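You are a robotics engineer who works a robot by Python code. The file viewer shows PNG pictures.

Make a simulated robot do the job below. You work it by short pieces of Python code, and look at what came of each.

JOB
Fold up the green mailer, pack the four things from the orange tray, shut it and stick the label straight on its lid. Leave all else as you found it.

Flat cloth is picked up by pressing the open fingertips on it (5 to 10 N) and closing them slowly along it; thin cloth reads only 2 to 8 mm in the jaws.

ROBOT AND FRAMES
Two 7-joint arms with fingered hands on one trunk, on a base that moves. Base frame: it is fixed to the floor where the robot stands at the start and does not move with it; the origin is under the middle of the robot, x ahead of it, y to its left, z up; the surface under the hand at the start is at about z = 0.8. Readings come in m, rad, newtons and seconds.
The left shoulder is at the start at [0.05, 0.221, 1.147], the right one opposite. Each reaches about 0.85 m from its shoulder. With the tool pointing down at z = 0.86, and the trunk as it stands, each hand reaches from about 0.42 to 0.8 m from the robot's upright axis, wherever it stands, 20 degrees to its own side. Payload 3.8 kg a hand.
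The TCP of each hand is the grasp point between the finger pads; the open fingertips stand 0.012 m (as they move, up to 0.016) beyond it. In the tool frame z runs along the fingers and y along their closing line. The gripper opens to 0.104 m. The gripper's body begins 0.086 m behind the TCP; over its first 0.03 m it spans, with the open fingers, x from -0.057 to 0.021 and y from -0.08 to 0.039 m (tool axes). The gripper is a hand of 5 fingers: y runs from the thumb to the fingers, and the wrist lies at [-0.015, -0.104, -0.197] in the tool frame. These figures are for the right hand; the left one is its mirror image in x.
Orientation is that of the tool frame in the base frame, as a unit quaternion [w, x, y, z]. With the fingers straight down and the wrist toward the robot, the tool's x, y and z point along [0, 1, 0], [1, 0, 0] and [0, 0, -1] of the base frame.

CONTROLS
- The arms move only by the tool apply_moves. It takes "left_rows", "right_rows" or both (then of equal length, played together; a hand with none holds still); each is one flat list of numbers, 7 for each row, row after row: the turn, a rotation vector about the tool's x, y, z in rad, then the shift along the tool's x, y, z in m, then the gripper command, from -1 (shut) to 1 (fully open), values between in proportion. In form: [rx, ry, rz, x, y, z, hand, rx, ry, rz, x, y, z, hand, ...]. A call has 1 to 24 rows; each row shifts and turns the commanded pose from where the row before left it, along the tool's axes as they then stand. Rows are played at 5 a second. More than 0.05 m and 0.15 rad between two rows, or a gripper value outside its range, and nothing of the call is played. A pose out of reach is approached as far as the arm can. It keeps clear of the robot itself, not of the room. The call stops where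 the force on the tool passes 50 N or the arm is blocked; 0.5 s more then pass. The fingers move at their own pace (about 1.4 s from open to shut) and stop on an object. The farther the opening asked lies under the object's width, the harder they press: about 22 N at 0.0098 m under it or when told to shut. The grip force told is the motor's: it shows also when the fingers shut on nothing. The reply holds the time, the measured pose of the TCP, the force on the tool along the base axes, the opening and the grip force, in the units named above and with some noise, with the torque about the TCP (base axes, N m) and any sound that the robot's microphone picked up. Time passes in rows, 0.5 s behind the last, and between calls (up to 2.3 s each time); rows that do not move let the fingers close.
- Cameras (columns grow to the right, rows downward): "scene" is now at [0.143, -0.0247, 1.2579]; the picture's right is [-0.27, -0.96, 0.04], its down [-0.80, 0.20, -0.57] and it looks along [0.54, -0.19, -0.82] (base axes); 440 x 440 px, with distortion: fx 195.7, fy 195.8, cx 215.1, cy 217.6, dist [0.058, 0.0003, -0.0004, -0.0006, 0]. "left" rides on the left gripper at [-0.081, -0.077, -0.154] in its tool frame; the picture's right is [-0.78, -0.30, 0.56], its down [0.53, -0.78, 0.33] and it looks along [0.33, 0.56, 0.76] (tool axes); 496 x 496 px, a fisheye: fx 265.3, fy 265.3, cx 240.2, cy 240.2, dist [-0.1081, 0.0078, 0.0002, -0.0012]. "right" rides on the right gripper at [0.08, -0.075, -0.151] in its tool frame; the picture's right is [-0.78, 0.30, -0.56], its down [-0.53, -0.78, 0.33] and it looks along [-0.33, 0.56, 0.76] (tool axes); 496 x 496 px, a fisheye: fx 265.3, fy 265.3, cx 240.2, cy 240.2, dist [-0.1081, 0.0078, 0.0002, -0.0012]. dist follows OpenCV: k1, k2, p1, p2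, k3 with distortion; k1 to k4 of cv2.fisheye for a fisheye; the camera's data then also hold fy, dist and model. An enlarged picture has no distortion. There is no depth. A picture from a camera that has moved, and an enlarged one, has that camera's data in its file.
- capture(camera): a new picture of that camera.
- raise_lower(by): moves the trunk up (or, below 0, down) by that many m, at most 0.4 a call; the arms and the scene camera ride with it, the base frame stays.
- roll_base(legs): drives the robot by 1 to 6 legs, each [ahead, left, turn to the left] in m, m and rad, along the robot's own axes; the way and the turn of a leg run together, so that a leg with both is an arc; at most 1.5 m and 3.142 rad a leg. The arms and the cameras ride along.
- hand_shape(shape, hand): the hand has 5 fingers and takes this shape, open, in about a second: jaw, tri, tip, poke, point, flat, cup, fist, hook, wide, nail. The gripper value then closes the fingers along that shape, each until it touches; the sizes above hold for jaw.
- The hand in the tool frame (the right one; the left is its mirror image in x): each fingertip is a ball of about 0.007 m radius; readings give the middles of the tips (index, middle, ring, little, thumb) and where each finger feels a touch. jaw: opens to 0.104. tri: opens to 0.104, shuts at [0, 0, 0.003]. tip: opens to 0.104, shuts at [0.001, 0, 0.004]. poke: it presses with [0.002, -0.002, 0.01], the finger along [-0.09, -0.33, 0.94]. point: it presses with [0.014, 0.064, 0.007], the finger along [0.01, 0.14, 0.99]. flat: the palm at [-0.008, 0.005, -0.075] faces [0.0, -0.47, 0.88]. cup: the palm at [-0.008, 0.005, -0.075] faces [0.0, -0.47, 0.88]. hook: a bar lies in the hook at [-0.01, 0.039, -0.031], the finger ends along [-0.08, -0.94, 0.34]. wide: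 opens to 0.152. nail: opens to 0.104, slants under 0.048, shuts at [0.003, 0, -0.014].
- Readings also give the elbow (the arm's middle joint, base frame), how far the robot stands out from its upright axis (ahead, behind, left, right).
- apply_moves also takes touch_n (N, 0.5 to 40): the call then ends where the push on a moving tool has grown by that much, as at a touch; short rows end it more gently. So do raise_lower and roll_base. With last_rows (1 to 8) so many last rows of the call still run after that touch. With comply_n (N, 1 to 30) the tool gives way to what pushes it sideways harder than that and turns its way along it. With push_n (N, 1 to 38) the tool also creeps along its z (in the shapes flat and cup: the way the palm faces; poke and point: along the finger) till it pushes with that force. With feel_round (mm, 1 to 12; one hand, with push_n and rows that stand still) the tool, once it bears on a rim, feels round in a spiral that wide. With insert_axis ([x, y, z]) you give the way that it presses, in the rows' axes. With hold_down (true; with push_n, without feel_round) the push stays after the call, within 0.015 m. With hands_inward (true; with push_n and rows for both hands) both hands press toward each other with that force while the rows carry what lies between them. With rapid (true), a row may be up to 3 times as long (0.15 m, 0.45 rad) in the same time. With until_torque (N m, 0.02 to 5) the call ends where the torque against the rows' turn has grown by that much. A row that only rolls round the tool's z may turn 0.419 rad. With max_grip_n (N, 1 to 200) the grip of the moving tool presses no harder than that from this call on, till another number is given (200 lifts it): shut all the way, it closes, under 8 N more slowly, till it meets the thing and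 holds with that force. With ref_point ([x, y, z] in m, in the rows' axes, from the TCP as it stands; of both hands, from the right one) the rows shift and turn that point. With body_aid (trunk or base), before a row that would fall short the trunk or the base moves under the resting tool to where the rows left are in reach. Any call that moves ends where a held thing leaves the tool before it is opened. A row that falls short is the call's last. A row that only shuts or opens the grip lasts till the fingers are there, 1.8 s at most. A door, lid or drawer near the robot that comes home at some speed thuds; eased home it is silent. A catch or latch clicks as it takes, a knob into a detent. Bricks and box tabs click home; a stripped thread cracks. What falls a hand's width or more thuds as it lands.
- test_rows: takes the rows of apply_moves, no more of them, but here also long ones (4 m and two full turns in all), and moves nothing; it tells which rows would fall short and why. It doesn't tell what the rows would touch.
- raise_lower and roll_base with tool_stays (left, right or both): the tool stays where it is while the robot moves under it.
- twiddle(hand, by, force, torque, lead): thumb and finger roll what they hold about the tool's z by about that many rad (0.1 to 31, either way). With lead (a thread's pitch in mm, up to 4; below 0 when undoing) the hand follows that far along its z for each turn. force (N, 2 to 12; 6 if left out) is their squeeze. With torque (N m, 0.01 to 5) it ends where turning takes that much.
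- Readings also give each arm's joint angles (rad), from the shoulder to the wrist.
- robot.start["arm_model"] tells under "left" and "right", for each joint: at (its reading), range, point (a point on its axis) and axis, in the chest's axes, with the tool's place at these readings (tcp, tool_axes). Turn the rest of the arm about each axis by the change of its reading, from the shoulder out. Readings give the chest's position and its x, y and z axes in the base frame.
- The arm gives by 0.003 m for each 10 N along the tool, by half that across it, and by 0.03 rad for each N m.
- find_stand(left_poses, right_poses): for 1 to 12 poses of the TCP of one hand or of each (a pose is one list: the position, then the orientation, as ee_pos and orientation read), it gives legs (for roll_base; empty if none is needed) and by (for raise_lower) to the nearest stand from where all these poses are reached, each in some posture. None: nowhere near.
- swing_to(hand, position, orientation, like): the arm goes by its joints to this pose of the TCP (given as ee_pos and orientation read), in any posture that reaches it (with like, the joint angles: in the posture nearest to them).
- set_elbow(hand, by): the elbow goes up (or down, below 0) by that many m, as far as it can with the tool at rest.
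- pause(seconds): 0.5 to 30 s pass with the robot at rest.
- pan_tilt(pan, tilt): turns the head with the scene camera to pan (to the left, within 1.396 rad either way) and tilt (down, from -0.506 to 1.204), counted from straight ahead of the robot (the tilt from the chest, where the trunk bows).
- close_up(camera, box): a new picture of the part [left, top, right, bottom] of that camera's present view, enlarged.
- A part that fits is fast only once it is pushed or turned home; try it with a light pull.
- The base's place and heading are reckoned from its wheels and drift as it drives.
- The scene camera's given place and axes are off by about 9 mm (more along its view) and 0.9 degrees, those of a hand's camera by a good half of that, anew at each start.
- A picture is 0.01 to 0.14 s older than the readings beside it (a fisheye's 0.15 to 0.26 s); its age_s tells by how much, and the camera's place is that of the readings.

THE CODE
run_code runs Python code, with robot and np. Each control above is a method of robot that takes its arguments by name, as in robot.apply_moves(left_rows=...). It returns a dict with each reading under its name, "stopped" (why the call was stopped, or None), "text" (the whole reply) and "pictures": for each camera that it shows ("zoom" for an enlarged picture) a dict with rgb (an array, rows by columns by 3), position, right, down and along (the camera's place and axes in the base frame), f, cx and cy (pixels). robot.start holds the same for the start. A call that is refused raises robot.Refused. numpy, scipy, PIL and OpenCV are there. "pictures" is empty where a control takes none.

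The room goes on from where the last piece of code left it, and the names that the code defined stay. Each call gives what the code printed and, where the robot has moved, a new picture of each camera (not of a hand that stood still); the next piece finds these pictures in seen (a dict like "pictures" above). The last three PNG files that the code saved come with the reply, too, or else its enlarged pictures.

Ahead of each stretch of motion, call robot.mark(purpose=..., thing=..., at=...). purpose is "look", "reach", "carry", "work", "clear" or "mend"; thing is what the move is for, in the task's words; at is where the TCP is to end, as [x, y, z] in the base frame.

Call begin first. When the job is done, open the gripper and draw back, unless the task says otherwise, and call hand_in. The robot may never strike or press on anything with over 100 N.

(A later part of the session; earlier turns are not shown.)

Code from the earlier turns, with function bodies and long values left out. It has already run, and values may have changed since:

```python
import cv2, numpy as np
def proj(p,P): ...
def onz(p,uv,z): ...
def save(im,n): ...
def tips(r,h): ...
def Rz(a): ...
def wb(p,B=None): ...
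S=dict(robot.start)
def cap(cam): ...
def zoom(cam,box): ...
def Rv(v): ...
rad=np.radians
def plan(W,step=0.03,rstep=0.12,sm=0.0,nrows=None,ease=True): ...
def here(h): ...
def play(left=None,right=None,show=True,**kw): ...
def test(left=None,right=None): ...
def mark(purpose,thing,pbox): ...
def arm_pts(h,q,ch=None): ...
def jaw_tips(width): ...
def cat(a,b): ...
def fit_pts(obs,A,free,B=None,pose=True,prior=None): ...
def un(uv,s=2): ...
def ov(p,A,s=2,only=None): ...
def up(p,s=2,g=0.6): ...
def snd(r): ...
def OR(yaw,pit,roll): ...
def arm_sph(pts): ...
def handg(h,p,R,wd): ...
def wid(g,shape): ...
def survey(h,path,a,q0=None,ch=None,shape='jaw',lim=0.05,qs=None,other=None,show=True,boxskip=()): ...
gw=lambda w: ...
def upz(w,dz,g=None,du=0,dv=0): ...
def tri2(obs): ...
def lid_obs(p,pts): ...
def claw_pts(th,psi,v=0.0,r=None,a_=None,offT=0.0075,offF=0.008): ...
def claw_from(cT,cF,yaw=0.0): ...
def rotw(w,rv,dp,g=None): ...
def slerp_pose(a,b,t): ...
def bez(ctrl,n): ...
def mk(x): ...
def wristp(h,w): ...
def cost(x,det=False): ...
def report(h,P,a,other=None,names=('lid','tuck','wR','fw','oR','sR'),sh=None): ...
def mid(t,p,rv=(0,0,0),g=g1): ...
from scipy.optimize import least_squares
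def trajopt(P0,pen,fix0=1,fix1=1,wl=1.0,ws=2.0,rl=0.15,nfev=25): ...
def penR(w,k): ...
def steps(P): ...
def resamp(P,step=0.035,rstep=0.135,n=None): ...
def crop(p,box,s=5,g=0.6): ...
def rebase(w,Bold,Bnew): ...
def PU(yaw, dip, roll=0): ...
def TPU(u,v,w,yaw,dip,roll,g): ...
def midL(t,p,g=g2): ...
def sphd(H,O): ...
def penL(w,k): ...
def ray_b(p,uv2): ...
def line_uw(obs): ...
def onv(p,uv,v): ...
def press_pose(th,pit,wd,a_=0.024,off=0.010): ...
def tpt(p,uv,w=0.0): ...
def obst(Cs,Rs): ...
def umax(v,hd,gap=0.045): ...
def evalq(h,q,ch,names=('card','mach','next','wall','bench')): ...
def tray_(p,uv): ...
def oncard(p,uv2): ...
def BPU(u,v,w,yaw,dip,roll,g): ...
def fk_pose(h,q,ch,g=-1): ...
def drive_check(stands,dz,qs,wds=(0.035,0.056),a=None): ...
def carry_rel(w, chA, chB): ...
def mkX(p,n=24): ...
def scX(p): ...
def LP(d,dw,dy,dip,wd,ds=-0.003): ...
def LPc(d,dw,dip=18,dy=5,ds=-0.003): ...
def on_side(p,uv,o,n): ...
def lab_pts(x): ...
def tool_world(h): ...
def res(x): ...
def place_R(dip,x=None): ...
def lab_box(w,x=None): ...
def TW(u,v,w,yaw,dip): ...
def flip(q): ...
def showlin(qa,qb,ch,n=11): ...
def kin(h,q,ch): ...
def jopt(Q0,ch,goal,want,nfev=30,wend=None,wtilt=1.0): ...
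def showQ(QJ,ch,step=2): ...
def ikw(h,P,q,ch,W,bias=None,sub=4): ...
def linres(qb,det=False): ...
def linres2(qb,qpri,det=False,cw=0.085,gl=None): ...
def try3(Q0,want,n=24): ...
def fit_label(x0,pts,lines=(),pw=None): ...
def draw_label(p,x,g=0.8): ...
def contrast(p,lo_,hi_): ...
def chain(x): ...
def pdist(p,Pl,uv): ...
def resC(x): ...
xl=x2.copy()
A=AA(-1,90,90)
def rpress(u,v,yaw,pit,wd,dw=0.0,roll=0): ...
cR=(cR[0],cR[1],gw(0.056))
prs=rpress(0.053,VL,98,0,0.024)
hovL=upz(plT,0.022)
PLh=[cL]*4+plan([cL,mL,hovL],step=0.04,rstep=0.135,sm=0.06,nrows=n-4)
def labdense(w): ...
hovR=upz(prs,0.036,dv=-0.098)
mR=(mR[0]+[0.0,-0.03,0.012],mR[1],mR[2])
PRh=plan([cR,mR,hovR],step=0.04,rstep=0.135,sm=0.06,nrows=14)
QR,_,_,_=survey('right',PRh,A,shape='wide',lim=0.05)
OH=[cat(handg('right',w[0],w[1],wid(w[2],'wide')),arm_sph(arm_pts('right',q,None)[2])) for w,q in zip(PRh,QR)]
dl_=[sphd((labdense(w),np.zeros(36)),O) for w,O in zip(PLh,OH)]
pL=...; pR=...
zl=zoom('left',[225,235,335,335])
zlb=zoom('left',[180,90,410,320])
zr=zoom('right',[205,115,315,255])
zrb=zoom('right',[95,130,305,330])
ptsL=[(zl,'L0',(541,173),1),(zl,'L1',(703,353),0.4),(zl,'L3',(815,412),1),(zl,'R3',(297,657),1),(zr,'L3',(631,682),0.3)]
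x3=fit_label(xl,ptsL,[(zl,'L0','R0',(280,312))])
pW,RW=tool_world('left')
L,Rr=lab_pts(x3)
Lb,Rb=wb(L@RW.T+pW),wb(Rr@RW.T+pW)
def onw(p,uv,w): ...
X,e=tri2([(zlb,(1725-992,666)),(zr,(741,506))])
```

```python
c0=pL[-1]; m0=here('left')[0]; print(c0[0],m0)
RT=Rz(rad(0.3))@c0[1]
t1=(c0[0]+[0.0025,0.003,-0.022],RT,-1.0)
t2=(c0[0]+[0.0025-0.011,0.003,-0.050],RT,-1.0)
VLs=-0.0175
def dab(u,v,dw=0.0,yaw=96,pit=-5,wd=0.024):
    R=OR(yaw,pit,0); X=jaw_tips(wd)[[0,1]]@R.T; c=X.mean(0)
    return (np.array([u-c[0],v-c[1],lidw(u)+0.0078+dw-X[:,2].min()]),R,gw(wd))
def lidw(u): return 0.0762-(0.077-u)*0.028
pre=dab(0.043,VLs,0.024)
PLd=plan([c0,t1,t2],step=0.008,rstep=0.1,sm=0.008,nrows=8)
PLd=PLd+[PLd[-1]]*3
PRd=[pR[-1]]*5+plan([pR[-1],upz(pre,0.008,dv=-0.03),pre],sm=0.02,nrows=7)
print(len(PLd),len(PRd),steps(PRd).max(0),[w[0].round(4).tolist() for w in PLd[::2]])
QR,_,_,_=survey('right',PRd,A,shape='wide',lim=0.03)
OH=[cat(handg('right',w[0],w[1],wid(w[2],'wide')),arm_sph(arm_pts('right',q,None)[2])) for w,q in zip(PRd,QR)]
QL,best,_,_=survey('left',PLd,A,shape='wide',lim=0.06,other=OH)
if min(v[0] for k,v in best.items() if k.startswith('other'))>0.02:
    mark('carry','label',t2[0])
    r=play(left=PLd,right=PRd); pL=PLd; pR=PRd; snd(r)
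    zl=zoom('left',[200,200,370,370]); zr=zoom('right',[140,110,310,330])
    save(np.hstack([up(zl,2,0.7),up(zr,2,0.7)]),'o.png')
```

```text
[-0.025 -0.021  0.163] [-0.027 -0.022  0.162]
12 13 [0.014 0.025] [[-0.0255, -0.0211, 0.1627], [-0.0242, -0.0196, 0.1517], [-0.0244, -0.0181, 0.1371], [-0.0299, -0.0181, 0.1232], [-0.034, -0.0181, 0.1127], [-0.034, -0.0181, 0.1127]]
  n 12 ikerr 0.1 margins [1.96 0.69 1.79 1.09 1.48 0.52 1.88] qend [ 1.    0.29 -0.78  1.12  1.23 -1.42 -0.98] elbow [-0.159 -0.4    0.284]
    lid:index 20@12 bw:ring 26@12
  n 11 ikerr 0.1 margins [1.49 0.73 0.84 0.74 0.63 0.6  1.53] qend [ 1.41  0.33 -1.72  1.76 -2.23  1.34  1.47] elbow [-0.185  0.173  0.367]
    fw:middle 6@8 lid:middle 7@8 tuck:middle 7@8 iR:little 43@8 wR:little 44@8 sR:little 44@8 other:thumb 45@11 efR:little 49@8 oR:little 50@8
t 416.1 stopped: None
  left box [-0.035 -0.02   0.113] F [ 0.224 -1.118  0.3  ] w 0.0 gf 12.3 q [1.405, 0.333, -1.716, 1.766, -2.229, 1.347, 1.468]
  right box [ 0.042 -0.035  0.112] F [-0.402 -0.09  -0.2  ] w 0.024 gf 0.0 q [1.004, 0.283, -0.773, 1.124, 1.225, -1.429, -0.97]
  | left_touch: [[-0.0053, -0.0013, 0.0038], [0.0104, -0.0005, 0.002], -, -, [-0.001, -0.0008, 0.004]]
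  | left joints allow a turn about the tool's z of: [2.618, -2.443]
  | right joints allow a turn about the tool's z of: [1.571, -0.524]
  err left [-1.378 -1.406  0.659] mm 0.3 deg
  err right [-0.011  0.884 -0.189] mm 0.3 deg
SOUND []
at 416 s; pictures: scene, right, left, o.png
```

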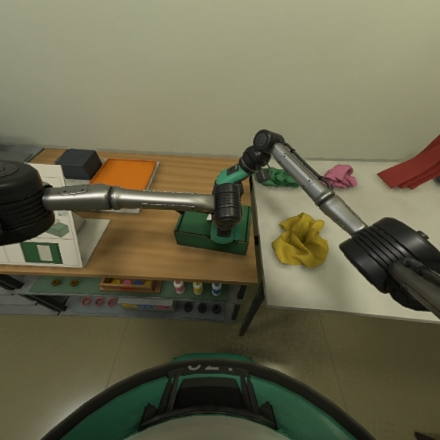

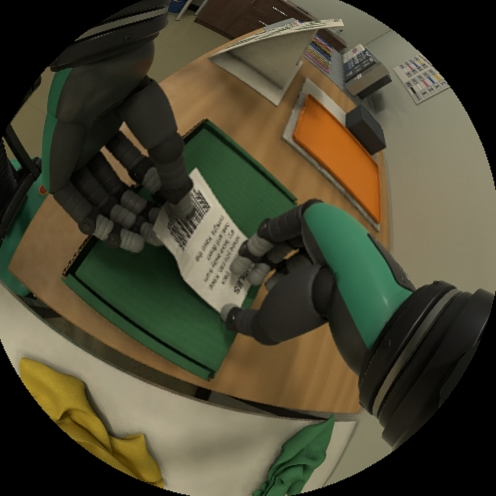

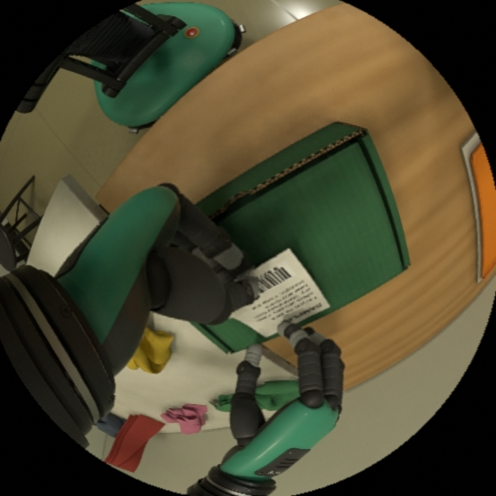

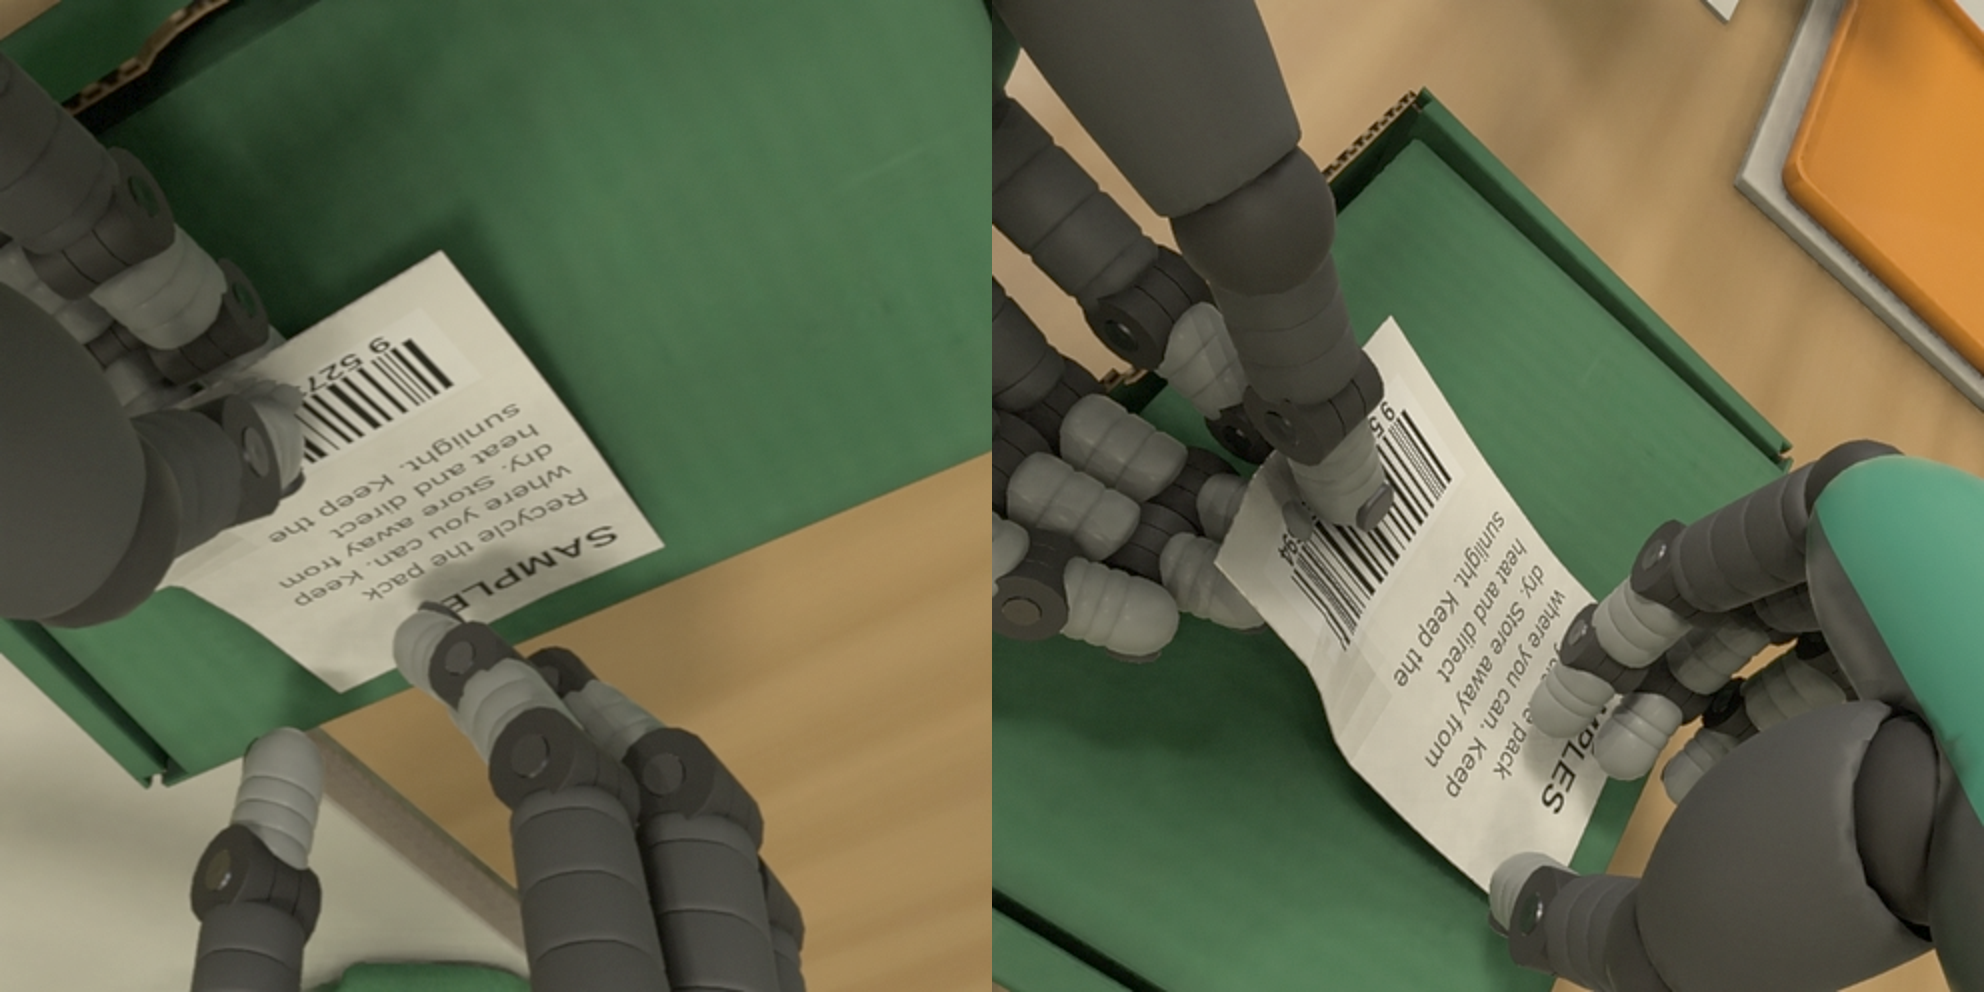

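```python
a,b=onw(zl,(664,547),0.0765),onw(zl,(341,692),0.0765); c,d=onw(zl,(990,453),0.0765),onw(zl,(170,787),0.0765)
print(a.round(4),b.round(4),np.linalg.norm(a-b).round(4),np.degrees(np.arctan2(a[0]-b[0],a[1]-b[1])).round(2))
print(c.round(4),d.round(4),np.degrees(np.arctan2(c[0]-d[0],c[1]-d[1])).round(2))
X,e=tri2([(zl,(441,251)),(zr,(1391-992,316))]); print('L0',wb(X).round(4),e)
print(wb(tips(S,'right')).round(4))
```

```text
[0.067 0.018 0.076] [ 0.07  -0.059  0.076] 0.0774 -2.06
[0.078 0.08  0.076] [ 0.077 -0.111  0.076] 0.1
L0 [-0.041  0.021  0.115] [2.3, 2.3]
[[ 0.033 -0.018  0.107]
 [ 0.051 -0.016  0.106]
 [ 0.068 -0.013  0.111]
 [ 0.082 -0.009  0.123]
 [ 0.044 -0.055  0.112]]
at 416 s; pictures: none, as the robot has not moved
```

```python
ptsL=[(zl,'L0',(441,251),1),(zl,'L3',(664,547),1),(zl,'R3',(341,692),1),(zr,'L0',(399,316),0.15),(zr,'R2',(358,763),0.05)]
x4=fit_label(np.r_[x3[:5],-0.15,-0.15,-0.2],ptsL,[(zl,'L0','R0',(285,345)),(zl,'L1','L2',(553,397)),(zl,'R2','R3',(255,631)),(zl,'R1','R2',(200,596))])
pW,RW=tool_world('left'); L,Rr=lab_pts(x4); Lb,Rb=wb(L@RW.T+pW),wb(Rr@RW.T+pW); print(Lb.round(4),Rb.round(4))
sx=Lb[3]-Rb[3]; print('yaw',np.degrees(np.arctan2(-sx[0],sx[1])),'roll',np.degrees(np.arcsin(sx[2]/0.076)))
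save(np.hstack([draw_label(zl,x4,0.7),draw_label(zr,x4,0.7)]),'o.png')
```

```text
[-0.002  0.002 -0.007] [  6.4   1.   -7.8 -10.8 -15.4] [ 0.2  0.6  0.2 -0.2 -0.2  0.2 -0.7  0.1  0.6  1.  -0.5  0.2  0.1 -0.1 -0.3  0.   0.1]
[[-0.042  0.02   0.114]
 [-0.007  0.019  0.1  ]
 [ 0.029  0.019  0.087]
 [ 0.066  0.018  0.077]] [[-0.043 -0.056  0.117]
 [-0.007 -0.057  0.102]
 [ 0.029 -0.057  0.09 ]
 [ 0.066 -0.058  0.08 ]]
yaw -0.20574816296126808 roll -2.226784609831746
at 416 s; pictures: o.png
```

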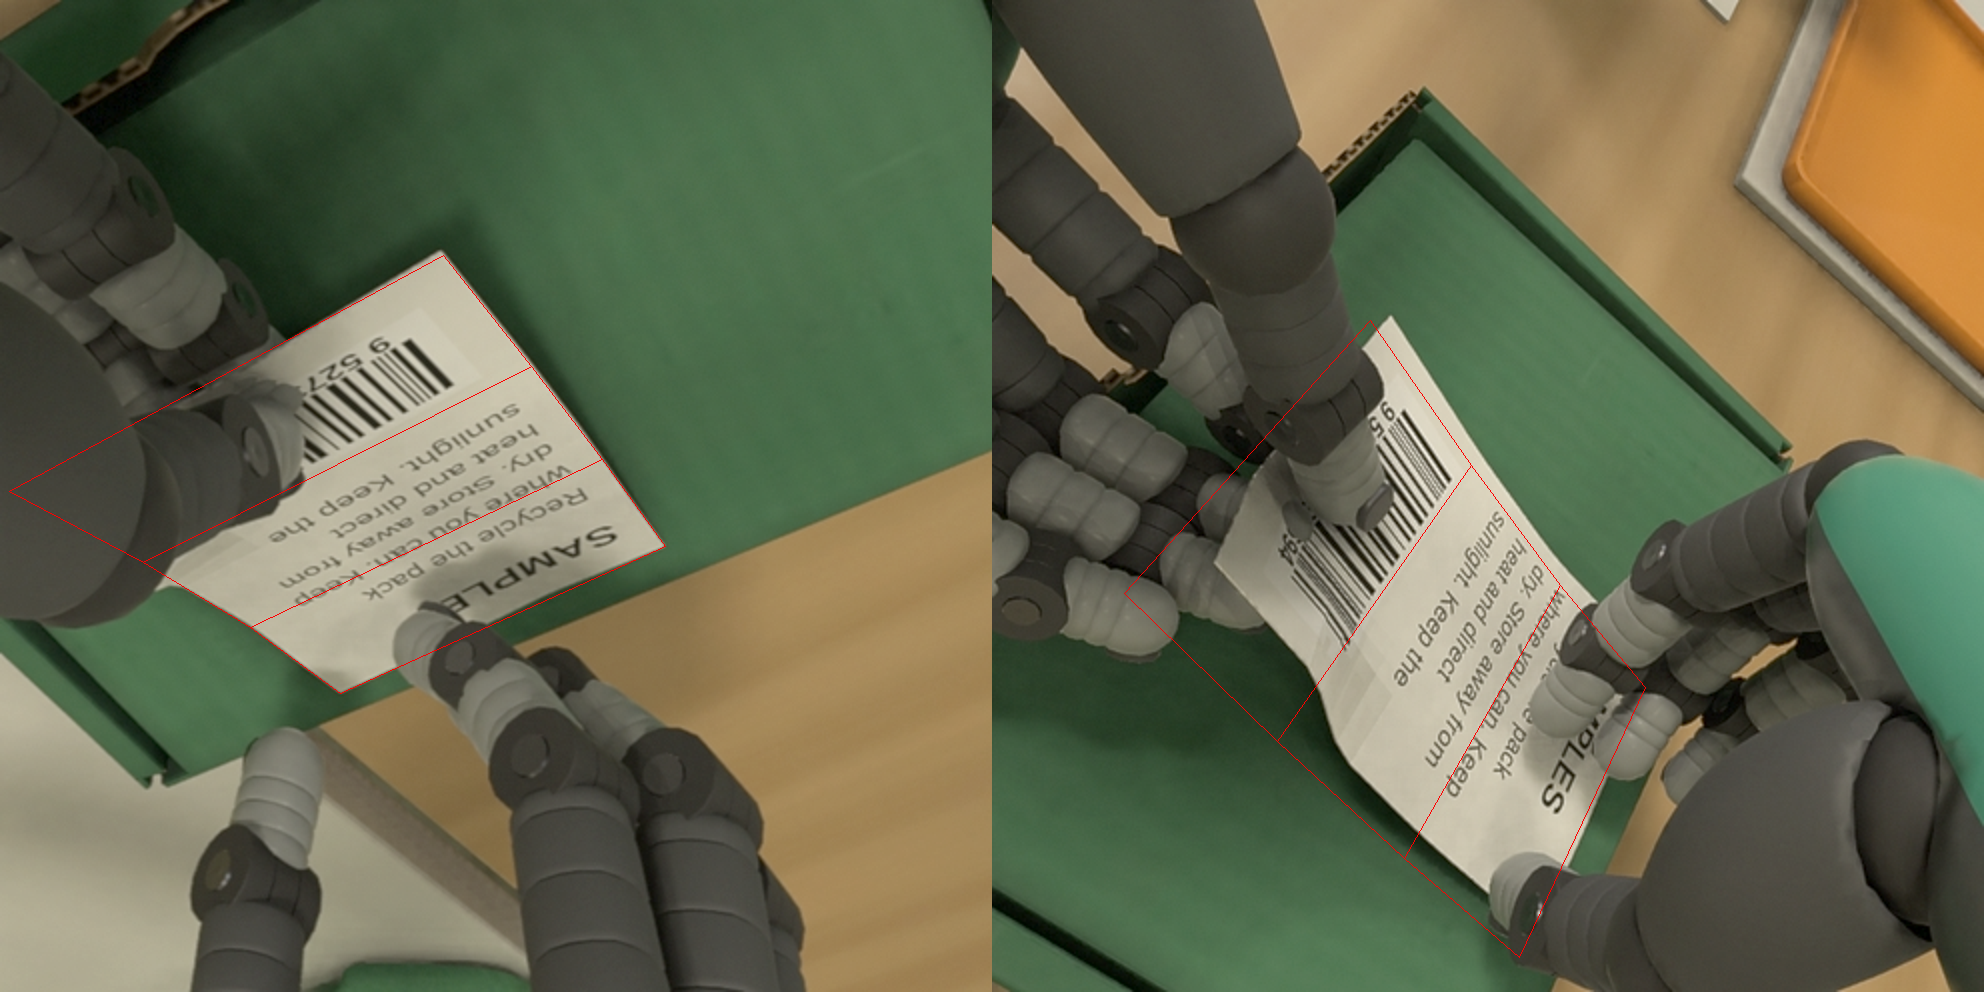

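```python
p0=pR[-1]
PRp=[p0,upz(p0,-0.004),upz(p0,-0.009),upz(p0,-0.012)]+[upz(p0,-0.012)]*7
mark('work','label',dab(0.043,VLs)[0])
r=play(right=PRp,push_n=7,hold_down=True); snd(r)
print(wb(tips(S,'right')).round(4),S['left_ft_force'])
zl=zoom('left',[200,200,370,370]); zr=zoom('right',[140,110,310,330])
save(np.hstack([up(zl,2,0.7),up(zr,2,0.7)]),'o.png')
```

```text
t 418.6 stopped: None
  left box [-0.036 -0.019  0.113] F [0.626 0.313 0.   ] w 0.0 gf 12.4 q [1.405, 0.333, -1.716, 1.765, -2.231, 1.346, 1.468]
  right box [ 0.042 -0.036  0.091] F [-1.028 -1.521  7.9  ] w 0.0224 gf 0.1 q [0.976, 0.274, -0.775, 1.087, 1.22, -1.389, -1.014]
  | left_mean force: [0.9, 0.04, -0.47]
  | left_touch: [[-0.0058, -0.0011, 0.0047], [0.0095, -0.0005, 0.002], -, -, [-0.0012, -0.0016, 0.0034]]
  | right_mean force: [-0.92, 0.45, 6.32]
  | right_touch: [[0.008, 0.0192, 0.0117], [-0.0125, 0.0177, 0.0116], -, -, -]
  | right joints allow a turn about the tool's z of: [1.571, -0.524]
  err right [-0.681 -0.011 -9.689] mm 0.4 deg
SOUND []
[[ 0.034 -0.019  0.086]
 [ 0.052 -0.017  0.086]
 [ 0.068 -0.014  0.09 ]
 [ 0.081 -0.01   0.102]
 [ 0.044 -0.056  0.09 ]] [0.7, 0.0, 0.0]
at 419 s; pictures: scene, right, o.png
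```

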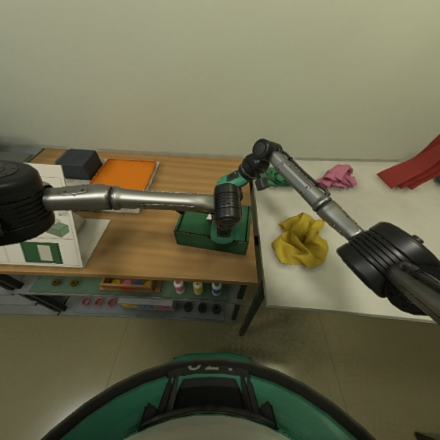

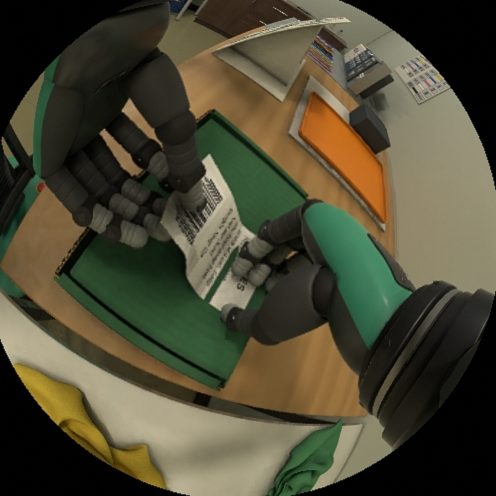

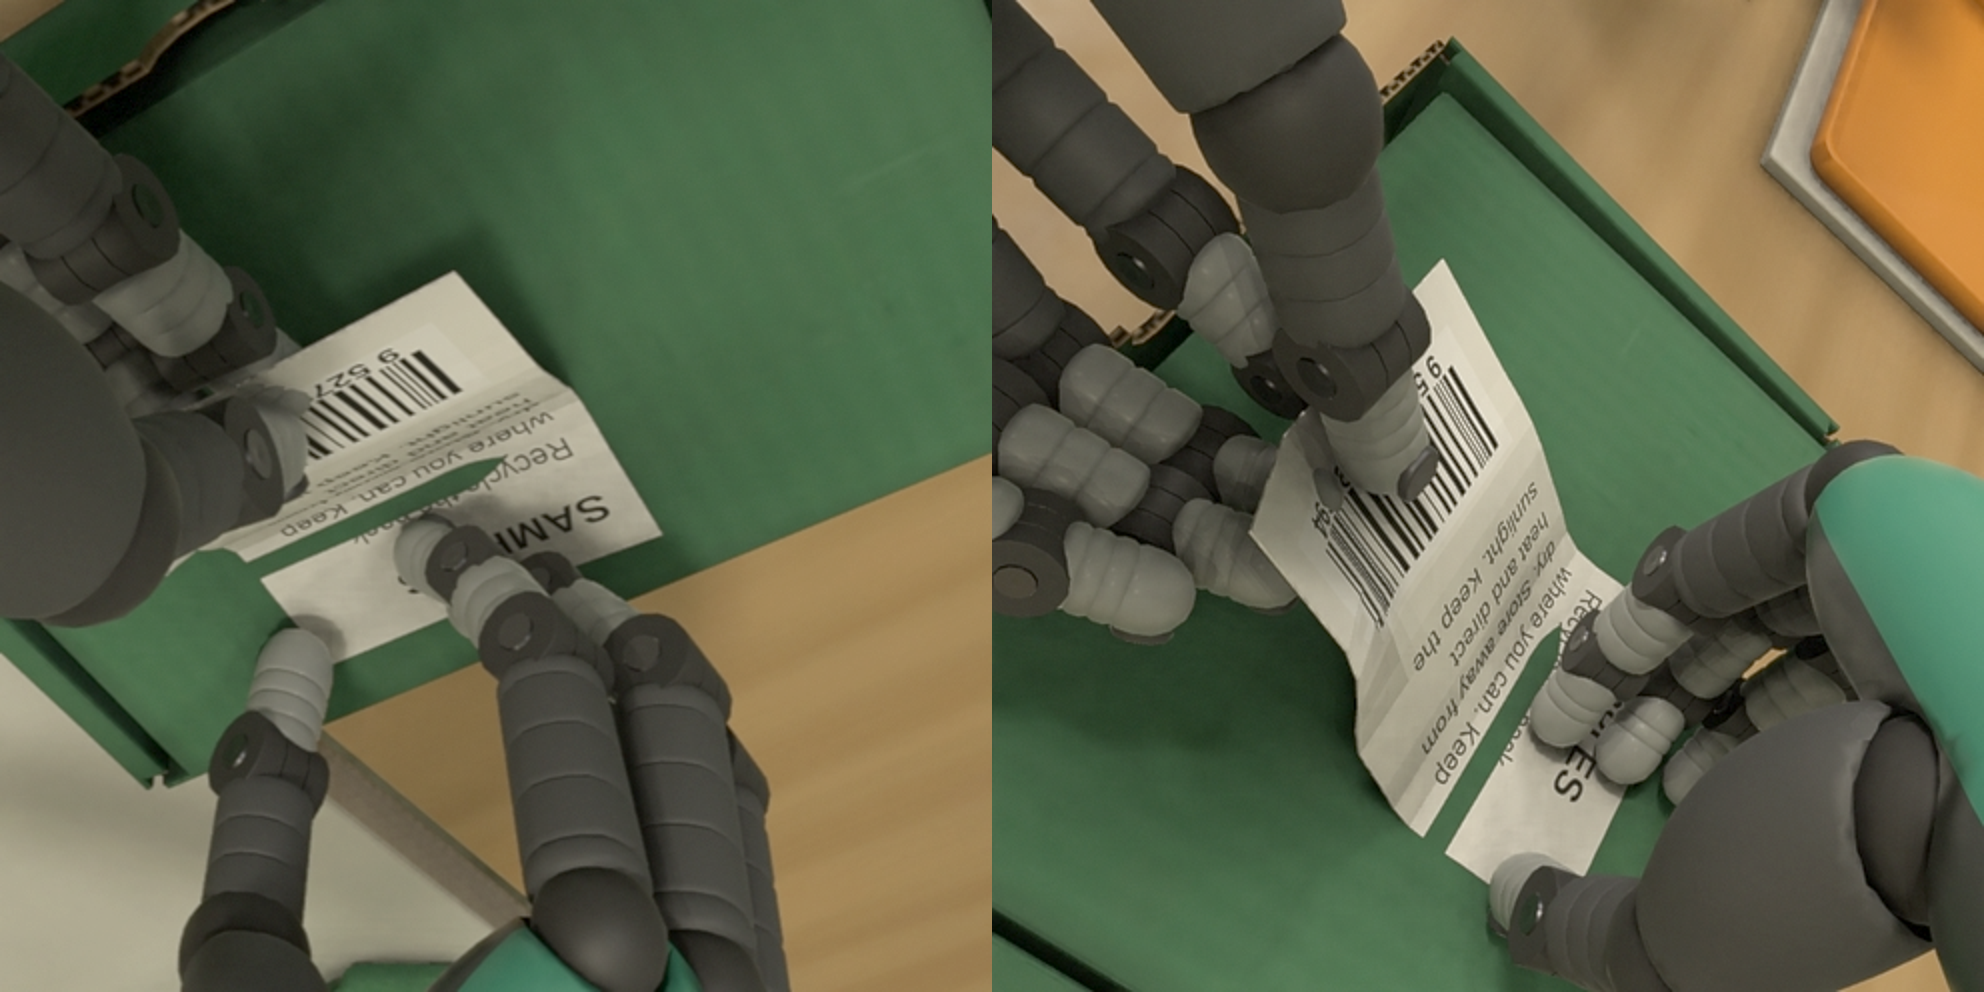

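```python
a,b=onw(zl,(662,535),0.0765),onw(zl,(335,665),0.0765); print(a.round(4),b.round(4),np.degrees(np.arctan2(b[0]-a[0],a[1]-b[1])).round(2))
c0=pL[-1]; go=gw(0.02)
o1=(c0[0]-c0[1][:,1]*0.006,c0[1],go)
W=[o1,(o1[0]+[-0.035,0,-0.002],c0[1],go),(o1[0]+[-0.06,0.03,0.012],c0[1],go),(np.array([-0.085,0.19,0.21]),Rz(rad(8))@c0[1],gw(0.05))]
PLr=[c0,o1]+plan(W[:2],step=0.012)[1:-1]+plan(W[1:],step=0.04,sm=0.03)
PLr=[c0,o1]+resamp(plan(W,step=0.01,sm=0.02),0.02,0.1)[1:]
PLr=PLr[:5]+resamp(PLr[5:],0.04,0.1)
print(len(PLr),steps(PLr)[:,0].round(3))
wr_=here('right'); HRs=cat(handg('right',wr_[0],wr_[1],0.024),arm_sph(arm_pts('right',np.array(S['right_joint angles']),None)[2]))
QL,best,e,mg=survey('left',PLr,A,shape='wide',lim=0.07,other=HRs)
if test(left=PLr)['text'].startswith('every') and best['fw/h'][0]>0.003:
    mark('clear','label',PLr[-1][0])
    r=play(left=PLr); pL=PLr; snd(r)
    pic=cap('scene'); zr=zoom('right',[140,110,310,330]); zs=zoom('scene',[165,180,275,290])
    save(np.hstack([up(zr,2,0.7)[:880],up(zs,2,0.7)]),'o.png')
```

```text
[0.063 0.019 0.076] [ 0.061 -0.056  0.076] -1.67
11 [0.006 0.019 0.019 0.019 0.019 0.038 0.038 0.038 0.038 0.038]
  n 10 ikerr 0.1 margins [1.39 0.73 0.84 0.32 0.61 0.59 1.44] qend [ 1.58  1.04 -1.63  2.2  -2.04  1.38  1.28] elbow [-0.307  0.33   0.423]
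    lid:middle 6@2 fw:middle 6@0 tuck:middle 7@2 other:thumb 37@1 wR:little 43@1 iR:little 43@0 sR:little 44@0 efR:little 49@0 oR:little 50@0 sL:index 61@7 iL:index 62@7 other:forearm 64@1 oL:index 64@7 efL:index 66@7 wL:index 69@7
TEST 10 rows: every row is in reach
left fingertips at the last pose, as now bent (base frame): [[0.474, -0.049, 1.005], [0.468, -0.066, 1.004], [0.465, -0.081, 1.01], [0.451, -0.093, 1.015], [0.477, -0.056, 1.014]]
t 421.3 stopped: None
  left box [-0.086  0.191  0.21 ] F [ 0.134 -0.045  0.3  ] w 0.0516 gf 0.1 q [1.576, 1.047, -1.623, 2.206, -2.037, 1.381, 1.271]
  right box [ 0.041 -0.034  0.089] F [-1.253  1.162  6.8  ] w 0.0237 gf 0.1 q [0.974, 0.272, -0.775, 1.089, 1.218, -1.388, -1.014]
  | left_touch: [[-0.0079, 0.0282, 0.0044], -, -, -, -]
  | right_touch: [[0.0103, 0.0194, 0.0118], [-0.0137, 0.0158, 0.0109], -, -, -]
  | left joints allow a turn about the tool's z of: [2.269, -1.396]
  err left [-0.654  0.597 -0.1  ] mm 0.2 deg
SOUND []
at 422 s; pictures: scene, left, o.png
```

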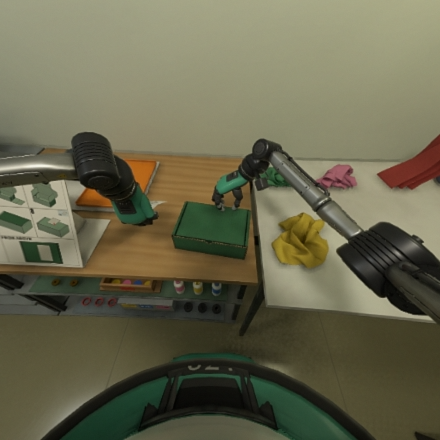

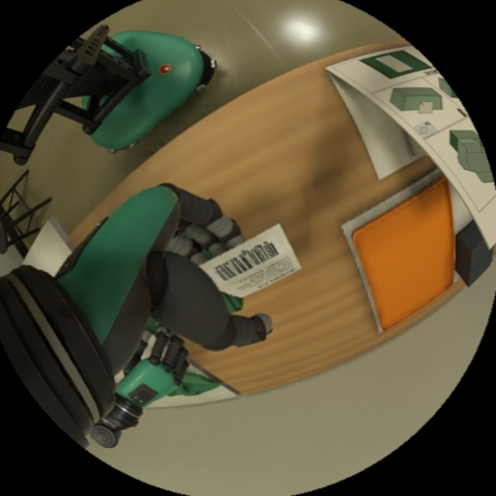

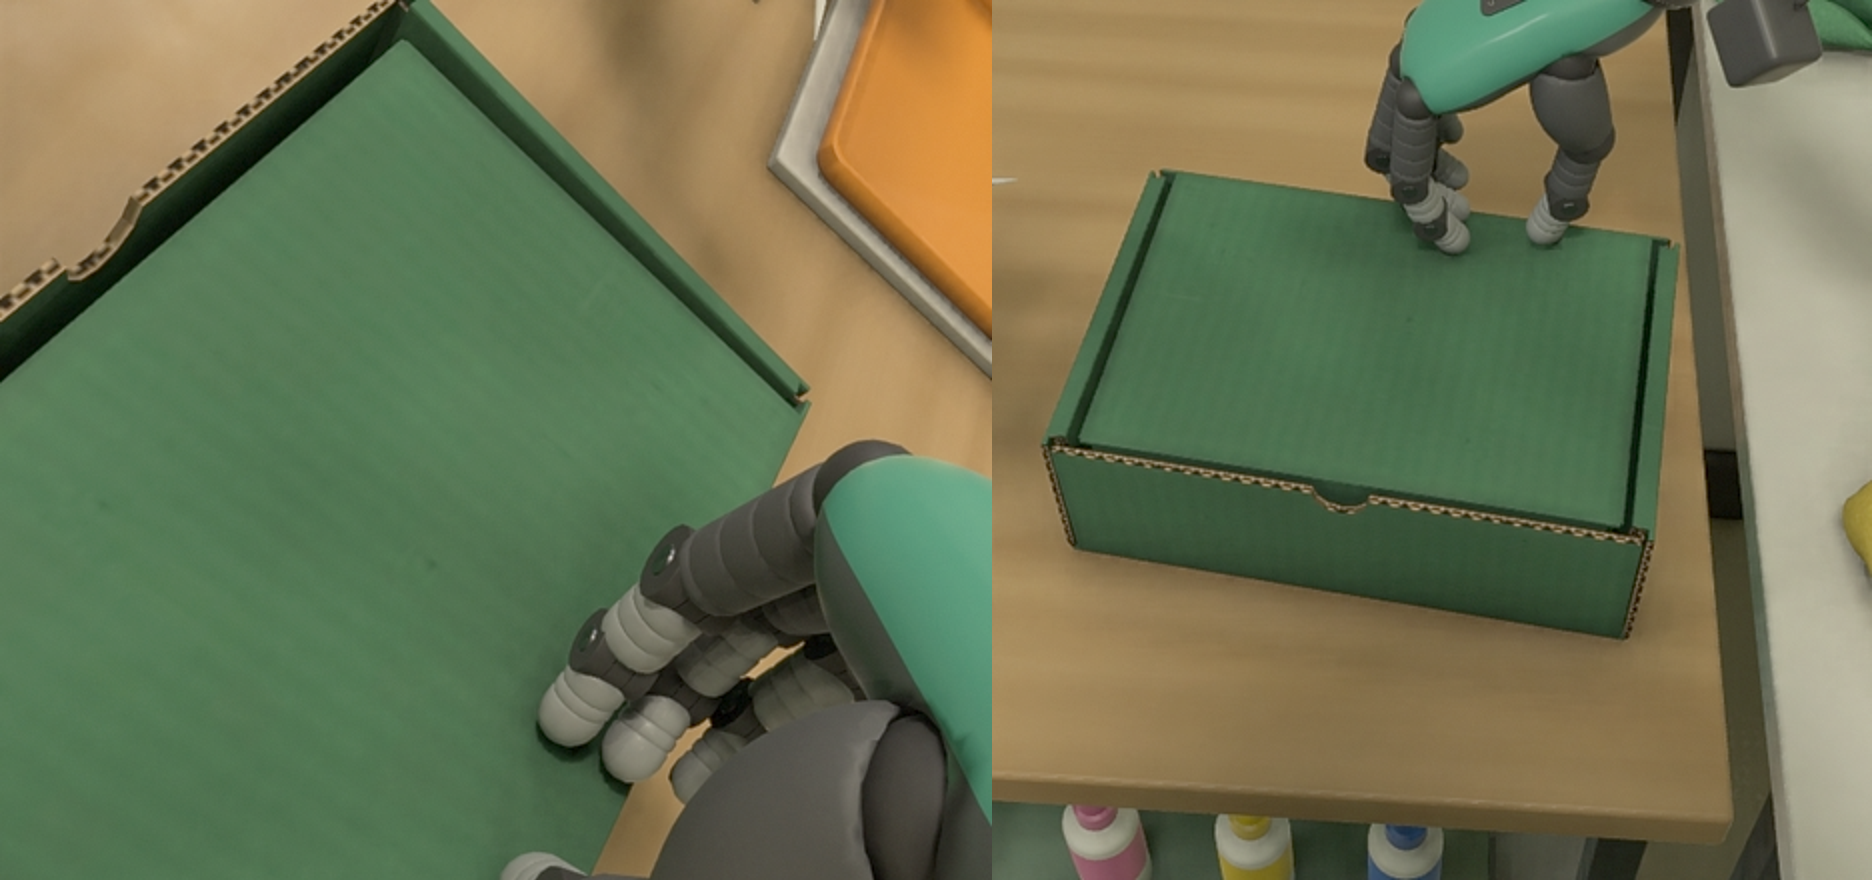

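```python
print('\n'.join(l[:260] for l in r['text'].split('\n')))
zl=zoom('left',[175,195,315,315]); zl2=zoom('left',[200,215,270,285]); zs2=zoom('scene',[130,185,180,235]); pr=cap('right')
save(np.hstack([up(zl,2,0.7),up(zl2,2,0.6)]),'o.png'); save(np.hstack([up(zs2,2,0.7),up(pr,2,0.7)[:880]]),'o2.png')
```

```text
time_s: 421.3
left_ee_pos: [0.471, -0.0541, 1.0099]
left_orientation: [0.313, -0.54, 0.677, -0.39]
left_ft_force: [0.1, -0.1, 0.3]
left_torque: [0.02, -0.01, -0.01]
left_gripper_width: 0.0516
left_finger_force: 0.1
left_shape: wide
left_fingertips: [[-0.0064, 0.035, 0.0053], [0.0114, 0.0318, 0.004], [0.0259, 0.0332, -0.0002], [0.0412, 0.0346, -0.012], [-0.0005, -0.0332, 0.0029]]
left_touch: [[-0.0079, 0.0282, 0.0044], -, -, -, -]
left_joint angles: [1.576, 1.047, -1.623, 2.206, -2.037, 1.381, 1.271]
left_elbow: [0.2818, 0.2782, 1.2248]
right_ee_pos: [0.4833, -0.3114, 0.8894]
right_orientation: [-0.005, 0.178, 0.983, -0.04]
right_ft_force: [-0.6, 1.6, 6.8]
right_still pressing with: 7
right_torque: [0.1, -0.11, 0.03]
right_gripper_width: 0.0237
right_finger_force: 0.1
right_shape: wide
right_fingertips: [[0.006, 0.0179, 0.0036], [-0.011, 0.0196, 0.0035], [-0.028, 0.02, -0.0002], [-0.0422, 0.0215, -0.0125], [0.0002, -0.0195, 0.0028]]
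right_touch: [[0.0103, 0.0194, 0.0118], [-0.0137, 0.0158, 0.0109], -, -, -]
right_joint angles: [0.974, 0.272, -0.775, 1.089, 1.218, -1.388, -1.014]
right_elbow: [0.1433, -0.4535, 1.0766]
left joints allow a turn about the tool's z of: [2.269, -1.396]
trunk travel left (down, up): [-0.306, 0.151]
robot x, y, heading: [-0.0397, -0.1081, -0.283]
stands out: [0.622, 0.39, 0.523, 0.362]
chest position: [-0.0496, -0.1029, 1.2349]
chest axes: [[0.9586, -0.2784, -0.06], [0.2789, 0.9603, -0.0001], [0.0577, -0.0167, 0.9982]]
head pan, tilt: [0.0, 0.798]
at 422 s; pictures: o.png, o2.png
```

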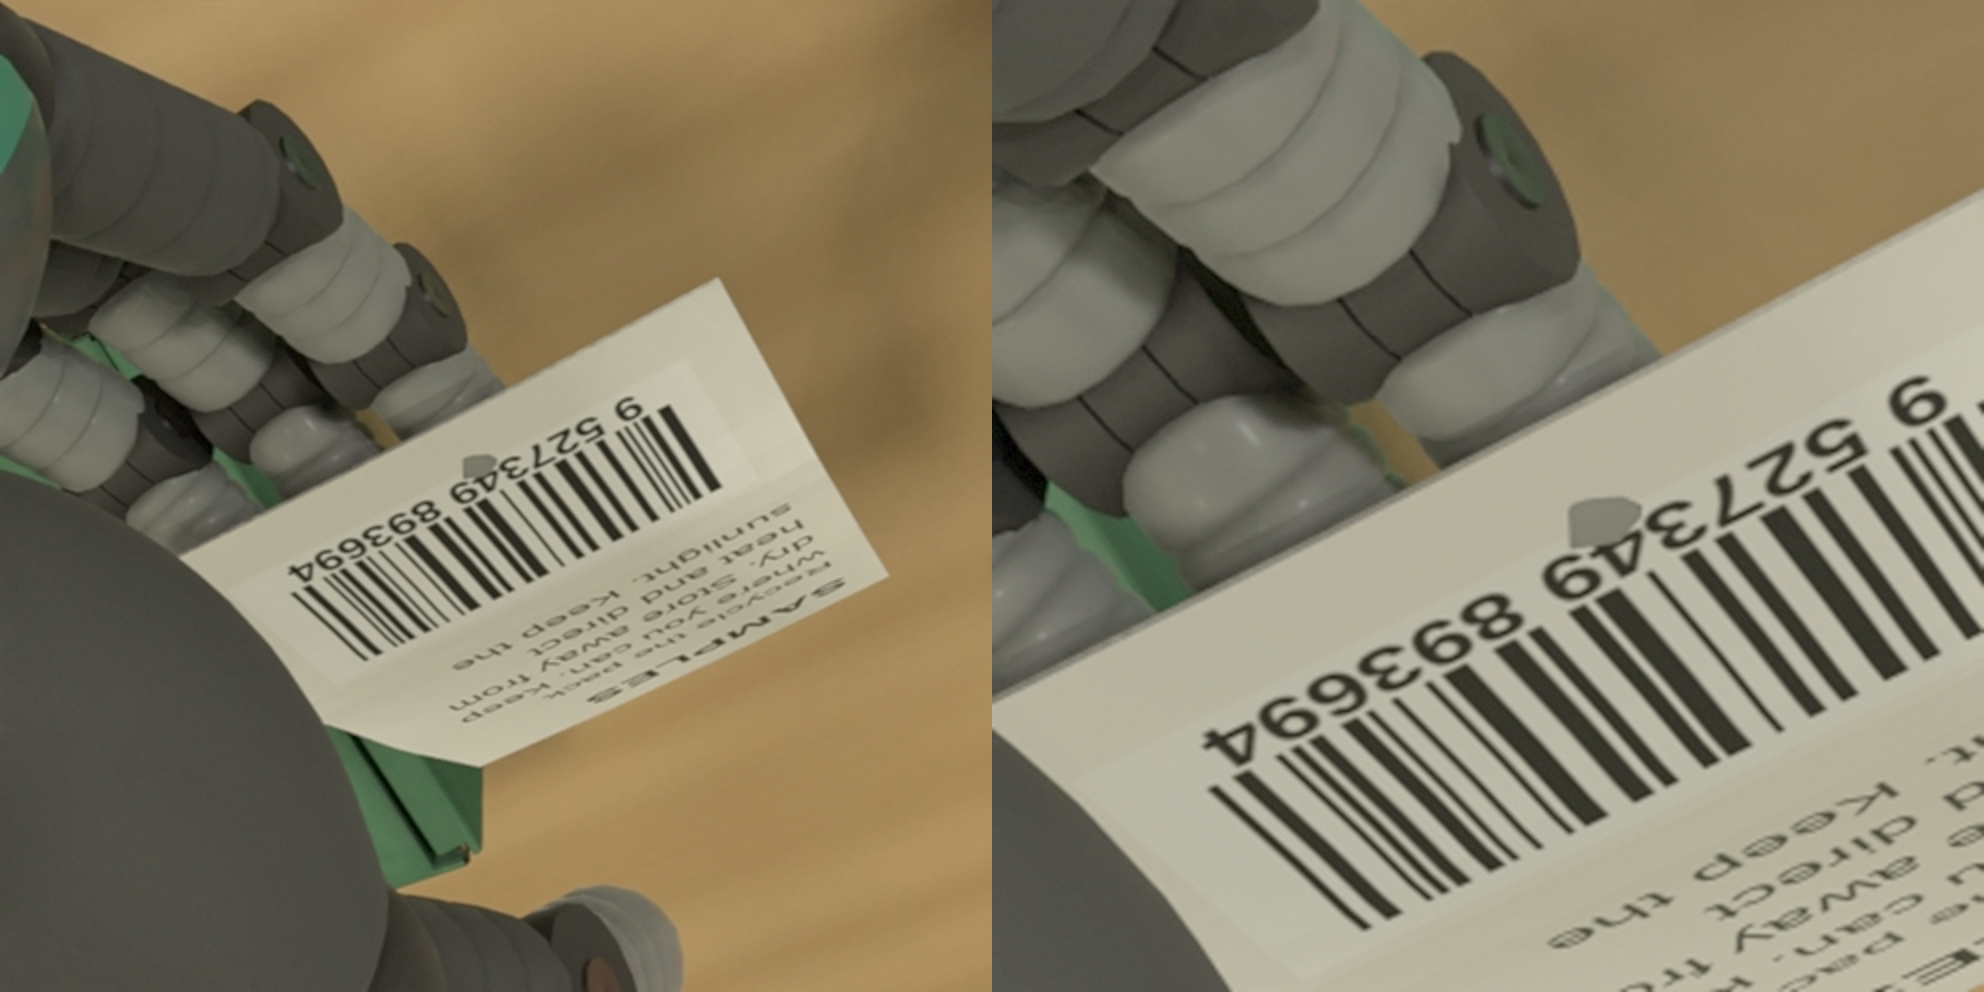

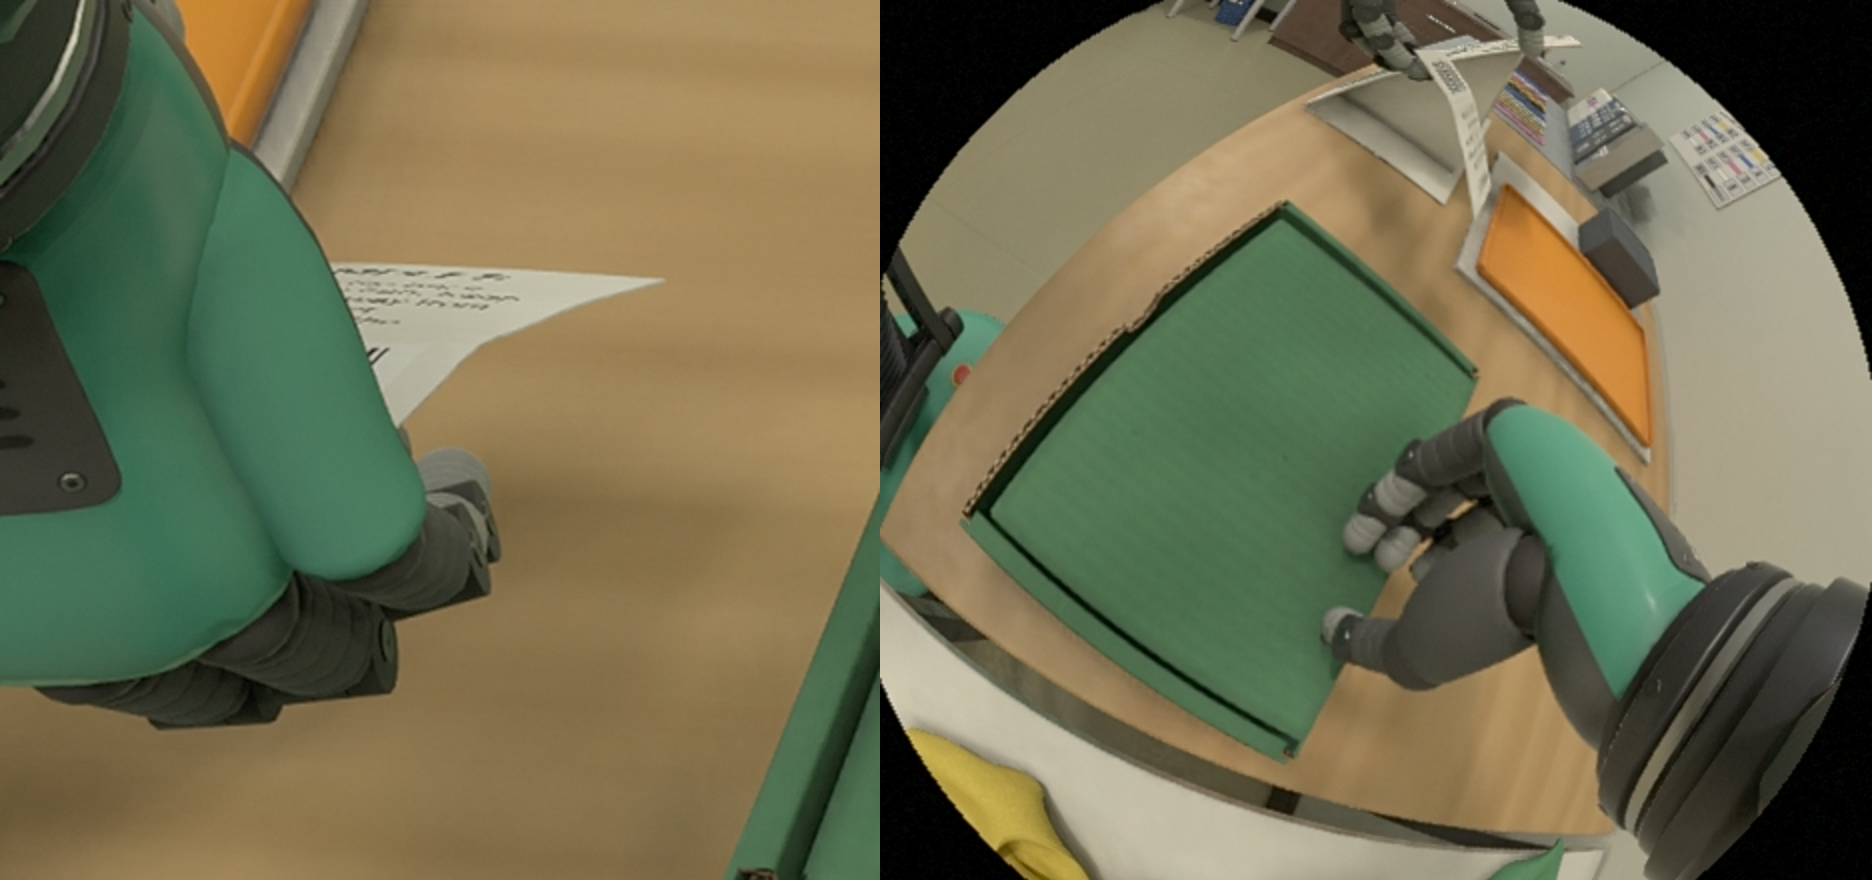

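```python
def fit_label2(x0,pts,lines=(),wy=200):
    pW,RW=tool_world('left'); ti=np.array(S['left_fingertips'][0])
    def res(x):
        L,Rr=lab_pts(x); Z={'L':L@RW.T+pW,'R':Rr@RW.T+pW}; o=[]
        for p,k,uv,wt in pts:
            P=Z[k[0]][int(k[1])]; o+=list((np.array(proj(p,P))-un(uv))*wt*1000*np.linalg.norm(P-p['position'])/p['f'])
        for p,k1,k2,uv in lines:
            Pa,Pb=Z[k1[0]][int(k1[1])],Z[k2[0]][int(k2[1])]
            a,b=np.array(proj(p,Pa)),np.array(proj(p,Pb)); d=(b-a)/np.linalg.norm(b-a); e=un(uv)-a; o.append((d[0]*e[1]-d[1]*e[0])*1000*np.linalg.norm(Pa-p['position'])/p['f'])
        n=(Rv([0,x[3],0])@Rv([0,0,x[4]]))@np.array([0,np.cos(x[5]),-np.sin(x[5])])
        return np.r_[o,((ti-x[:3])@n-0.0065)*wy]
    rr=least_squares(res,x0); x=rr.x; print(x[:3].round(4),np.degrees(x[3:]).round(1),rr.fun.round(1)); return x
x5=fit_label2(np.r_[-0.002,0.03,-0.007,0.08,0.03,-0.25,0.1,0.1],[(zl,'L0',(718,278),1),(zl,'L3',(888,576),1),(zl,'R3',(482,768),1),(zs2,'R3',(667,280),0.15),(zs2,'R1',(490,340),0.1)],
   [(zl,'L0','R0',(180,555)),(zl,'L0','R0',(450,418)),(zl,'L0','L1',(790,408)),(zl,'L1','L2',(850,510)),(zl,'R2','R3',(400,748)),(zl,'R1','R2',(328,725))])
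zs=zoom('scene',[165,180,275,290])
oS_=lid_obs(zs,{'FL':(1047-992,446),'BL':(1076-992,546),'FR':(1649-992,541),'BR':(1627-992,637),'LL':(1080-992,441),'LR':(1626-992,526),'HL':(1176-992,175),'HR':(1655-992,240)})
A4,B4=fit_pts(oS_,A,['lid']); print(180-A4['bw']-A4['lid'])
save(np.hstack([draw_label(zl,x5,0.7),draw_label(pr,x5,0.7)]),'o.png')
```

```text
[-0.003  0.029 -0.004] [11.5  0.9 -8.2  9.3 11. ] [ 0.1 -0.   0.1 -0.   0.   0.1  0.1  0.6  0.   0.1  0.1 -0.1  0.  -0.1  0.  -0.   0.1]
fit [-19.2   3.3   0.1] {'lid': 94.9} res mm [3.4 3.1 2.  3.2 1.2 1.  0.6 1.1]
-2.6063892007169898
at 422 s; pictures: o.png
```

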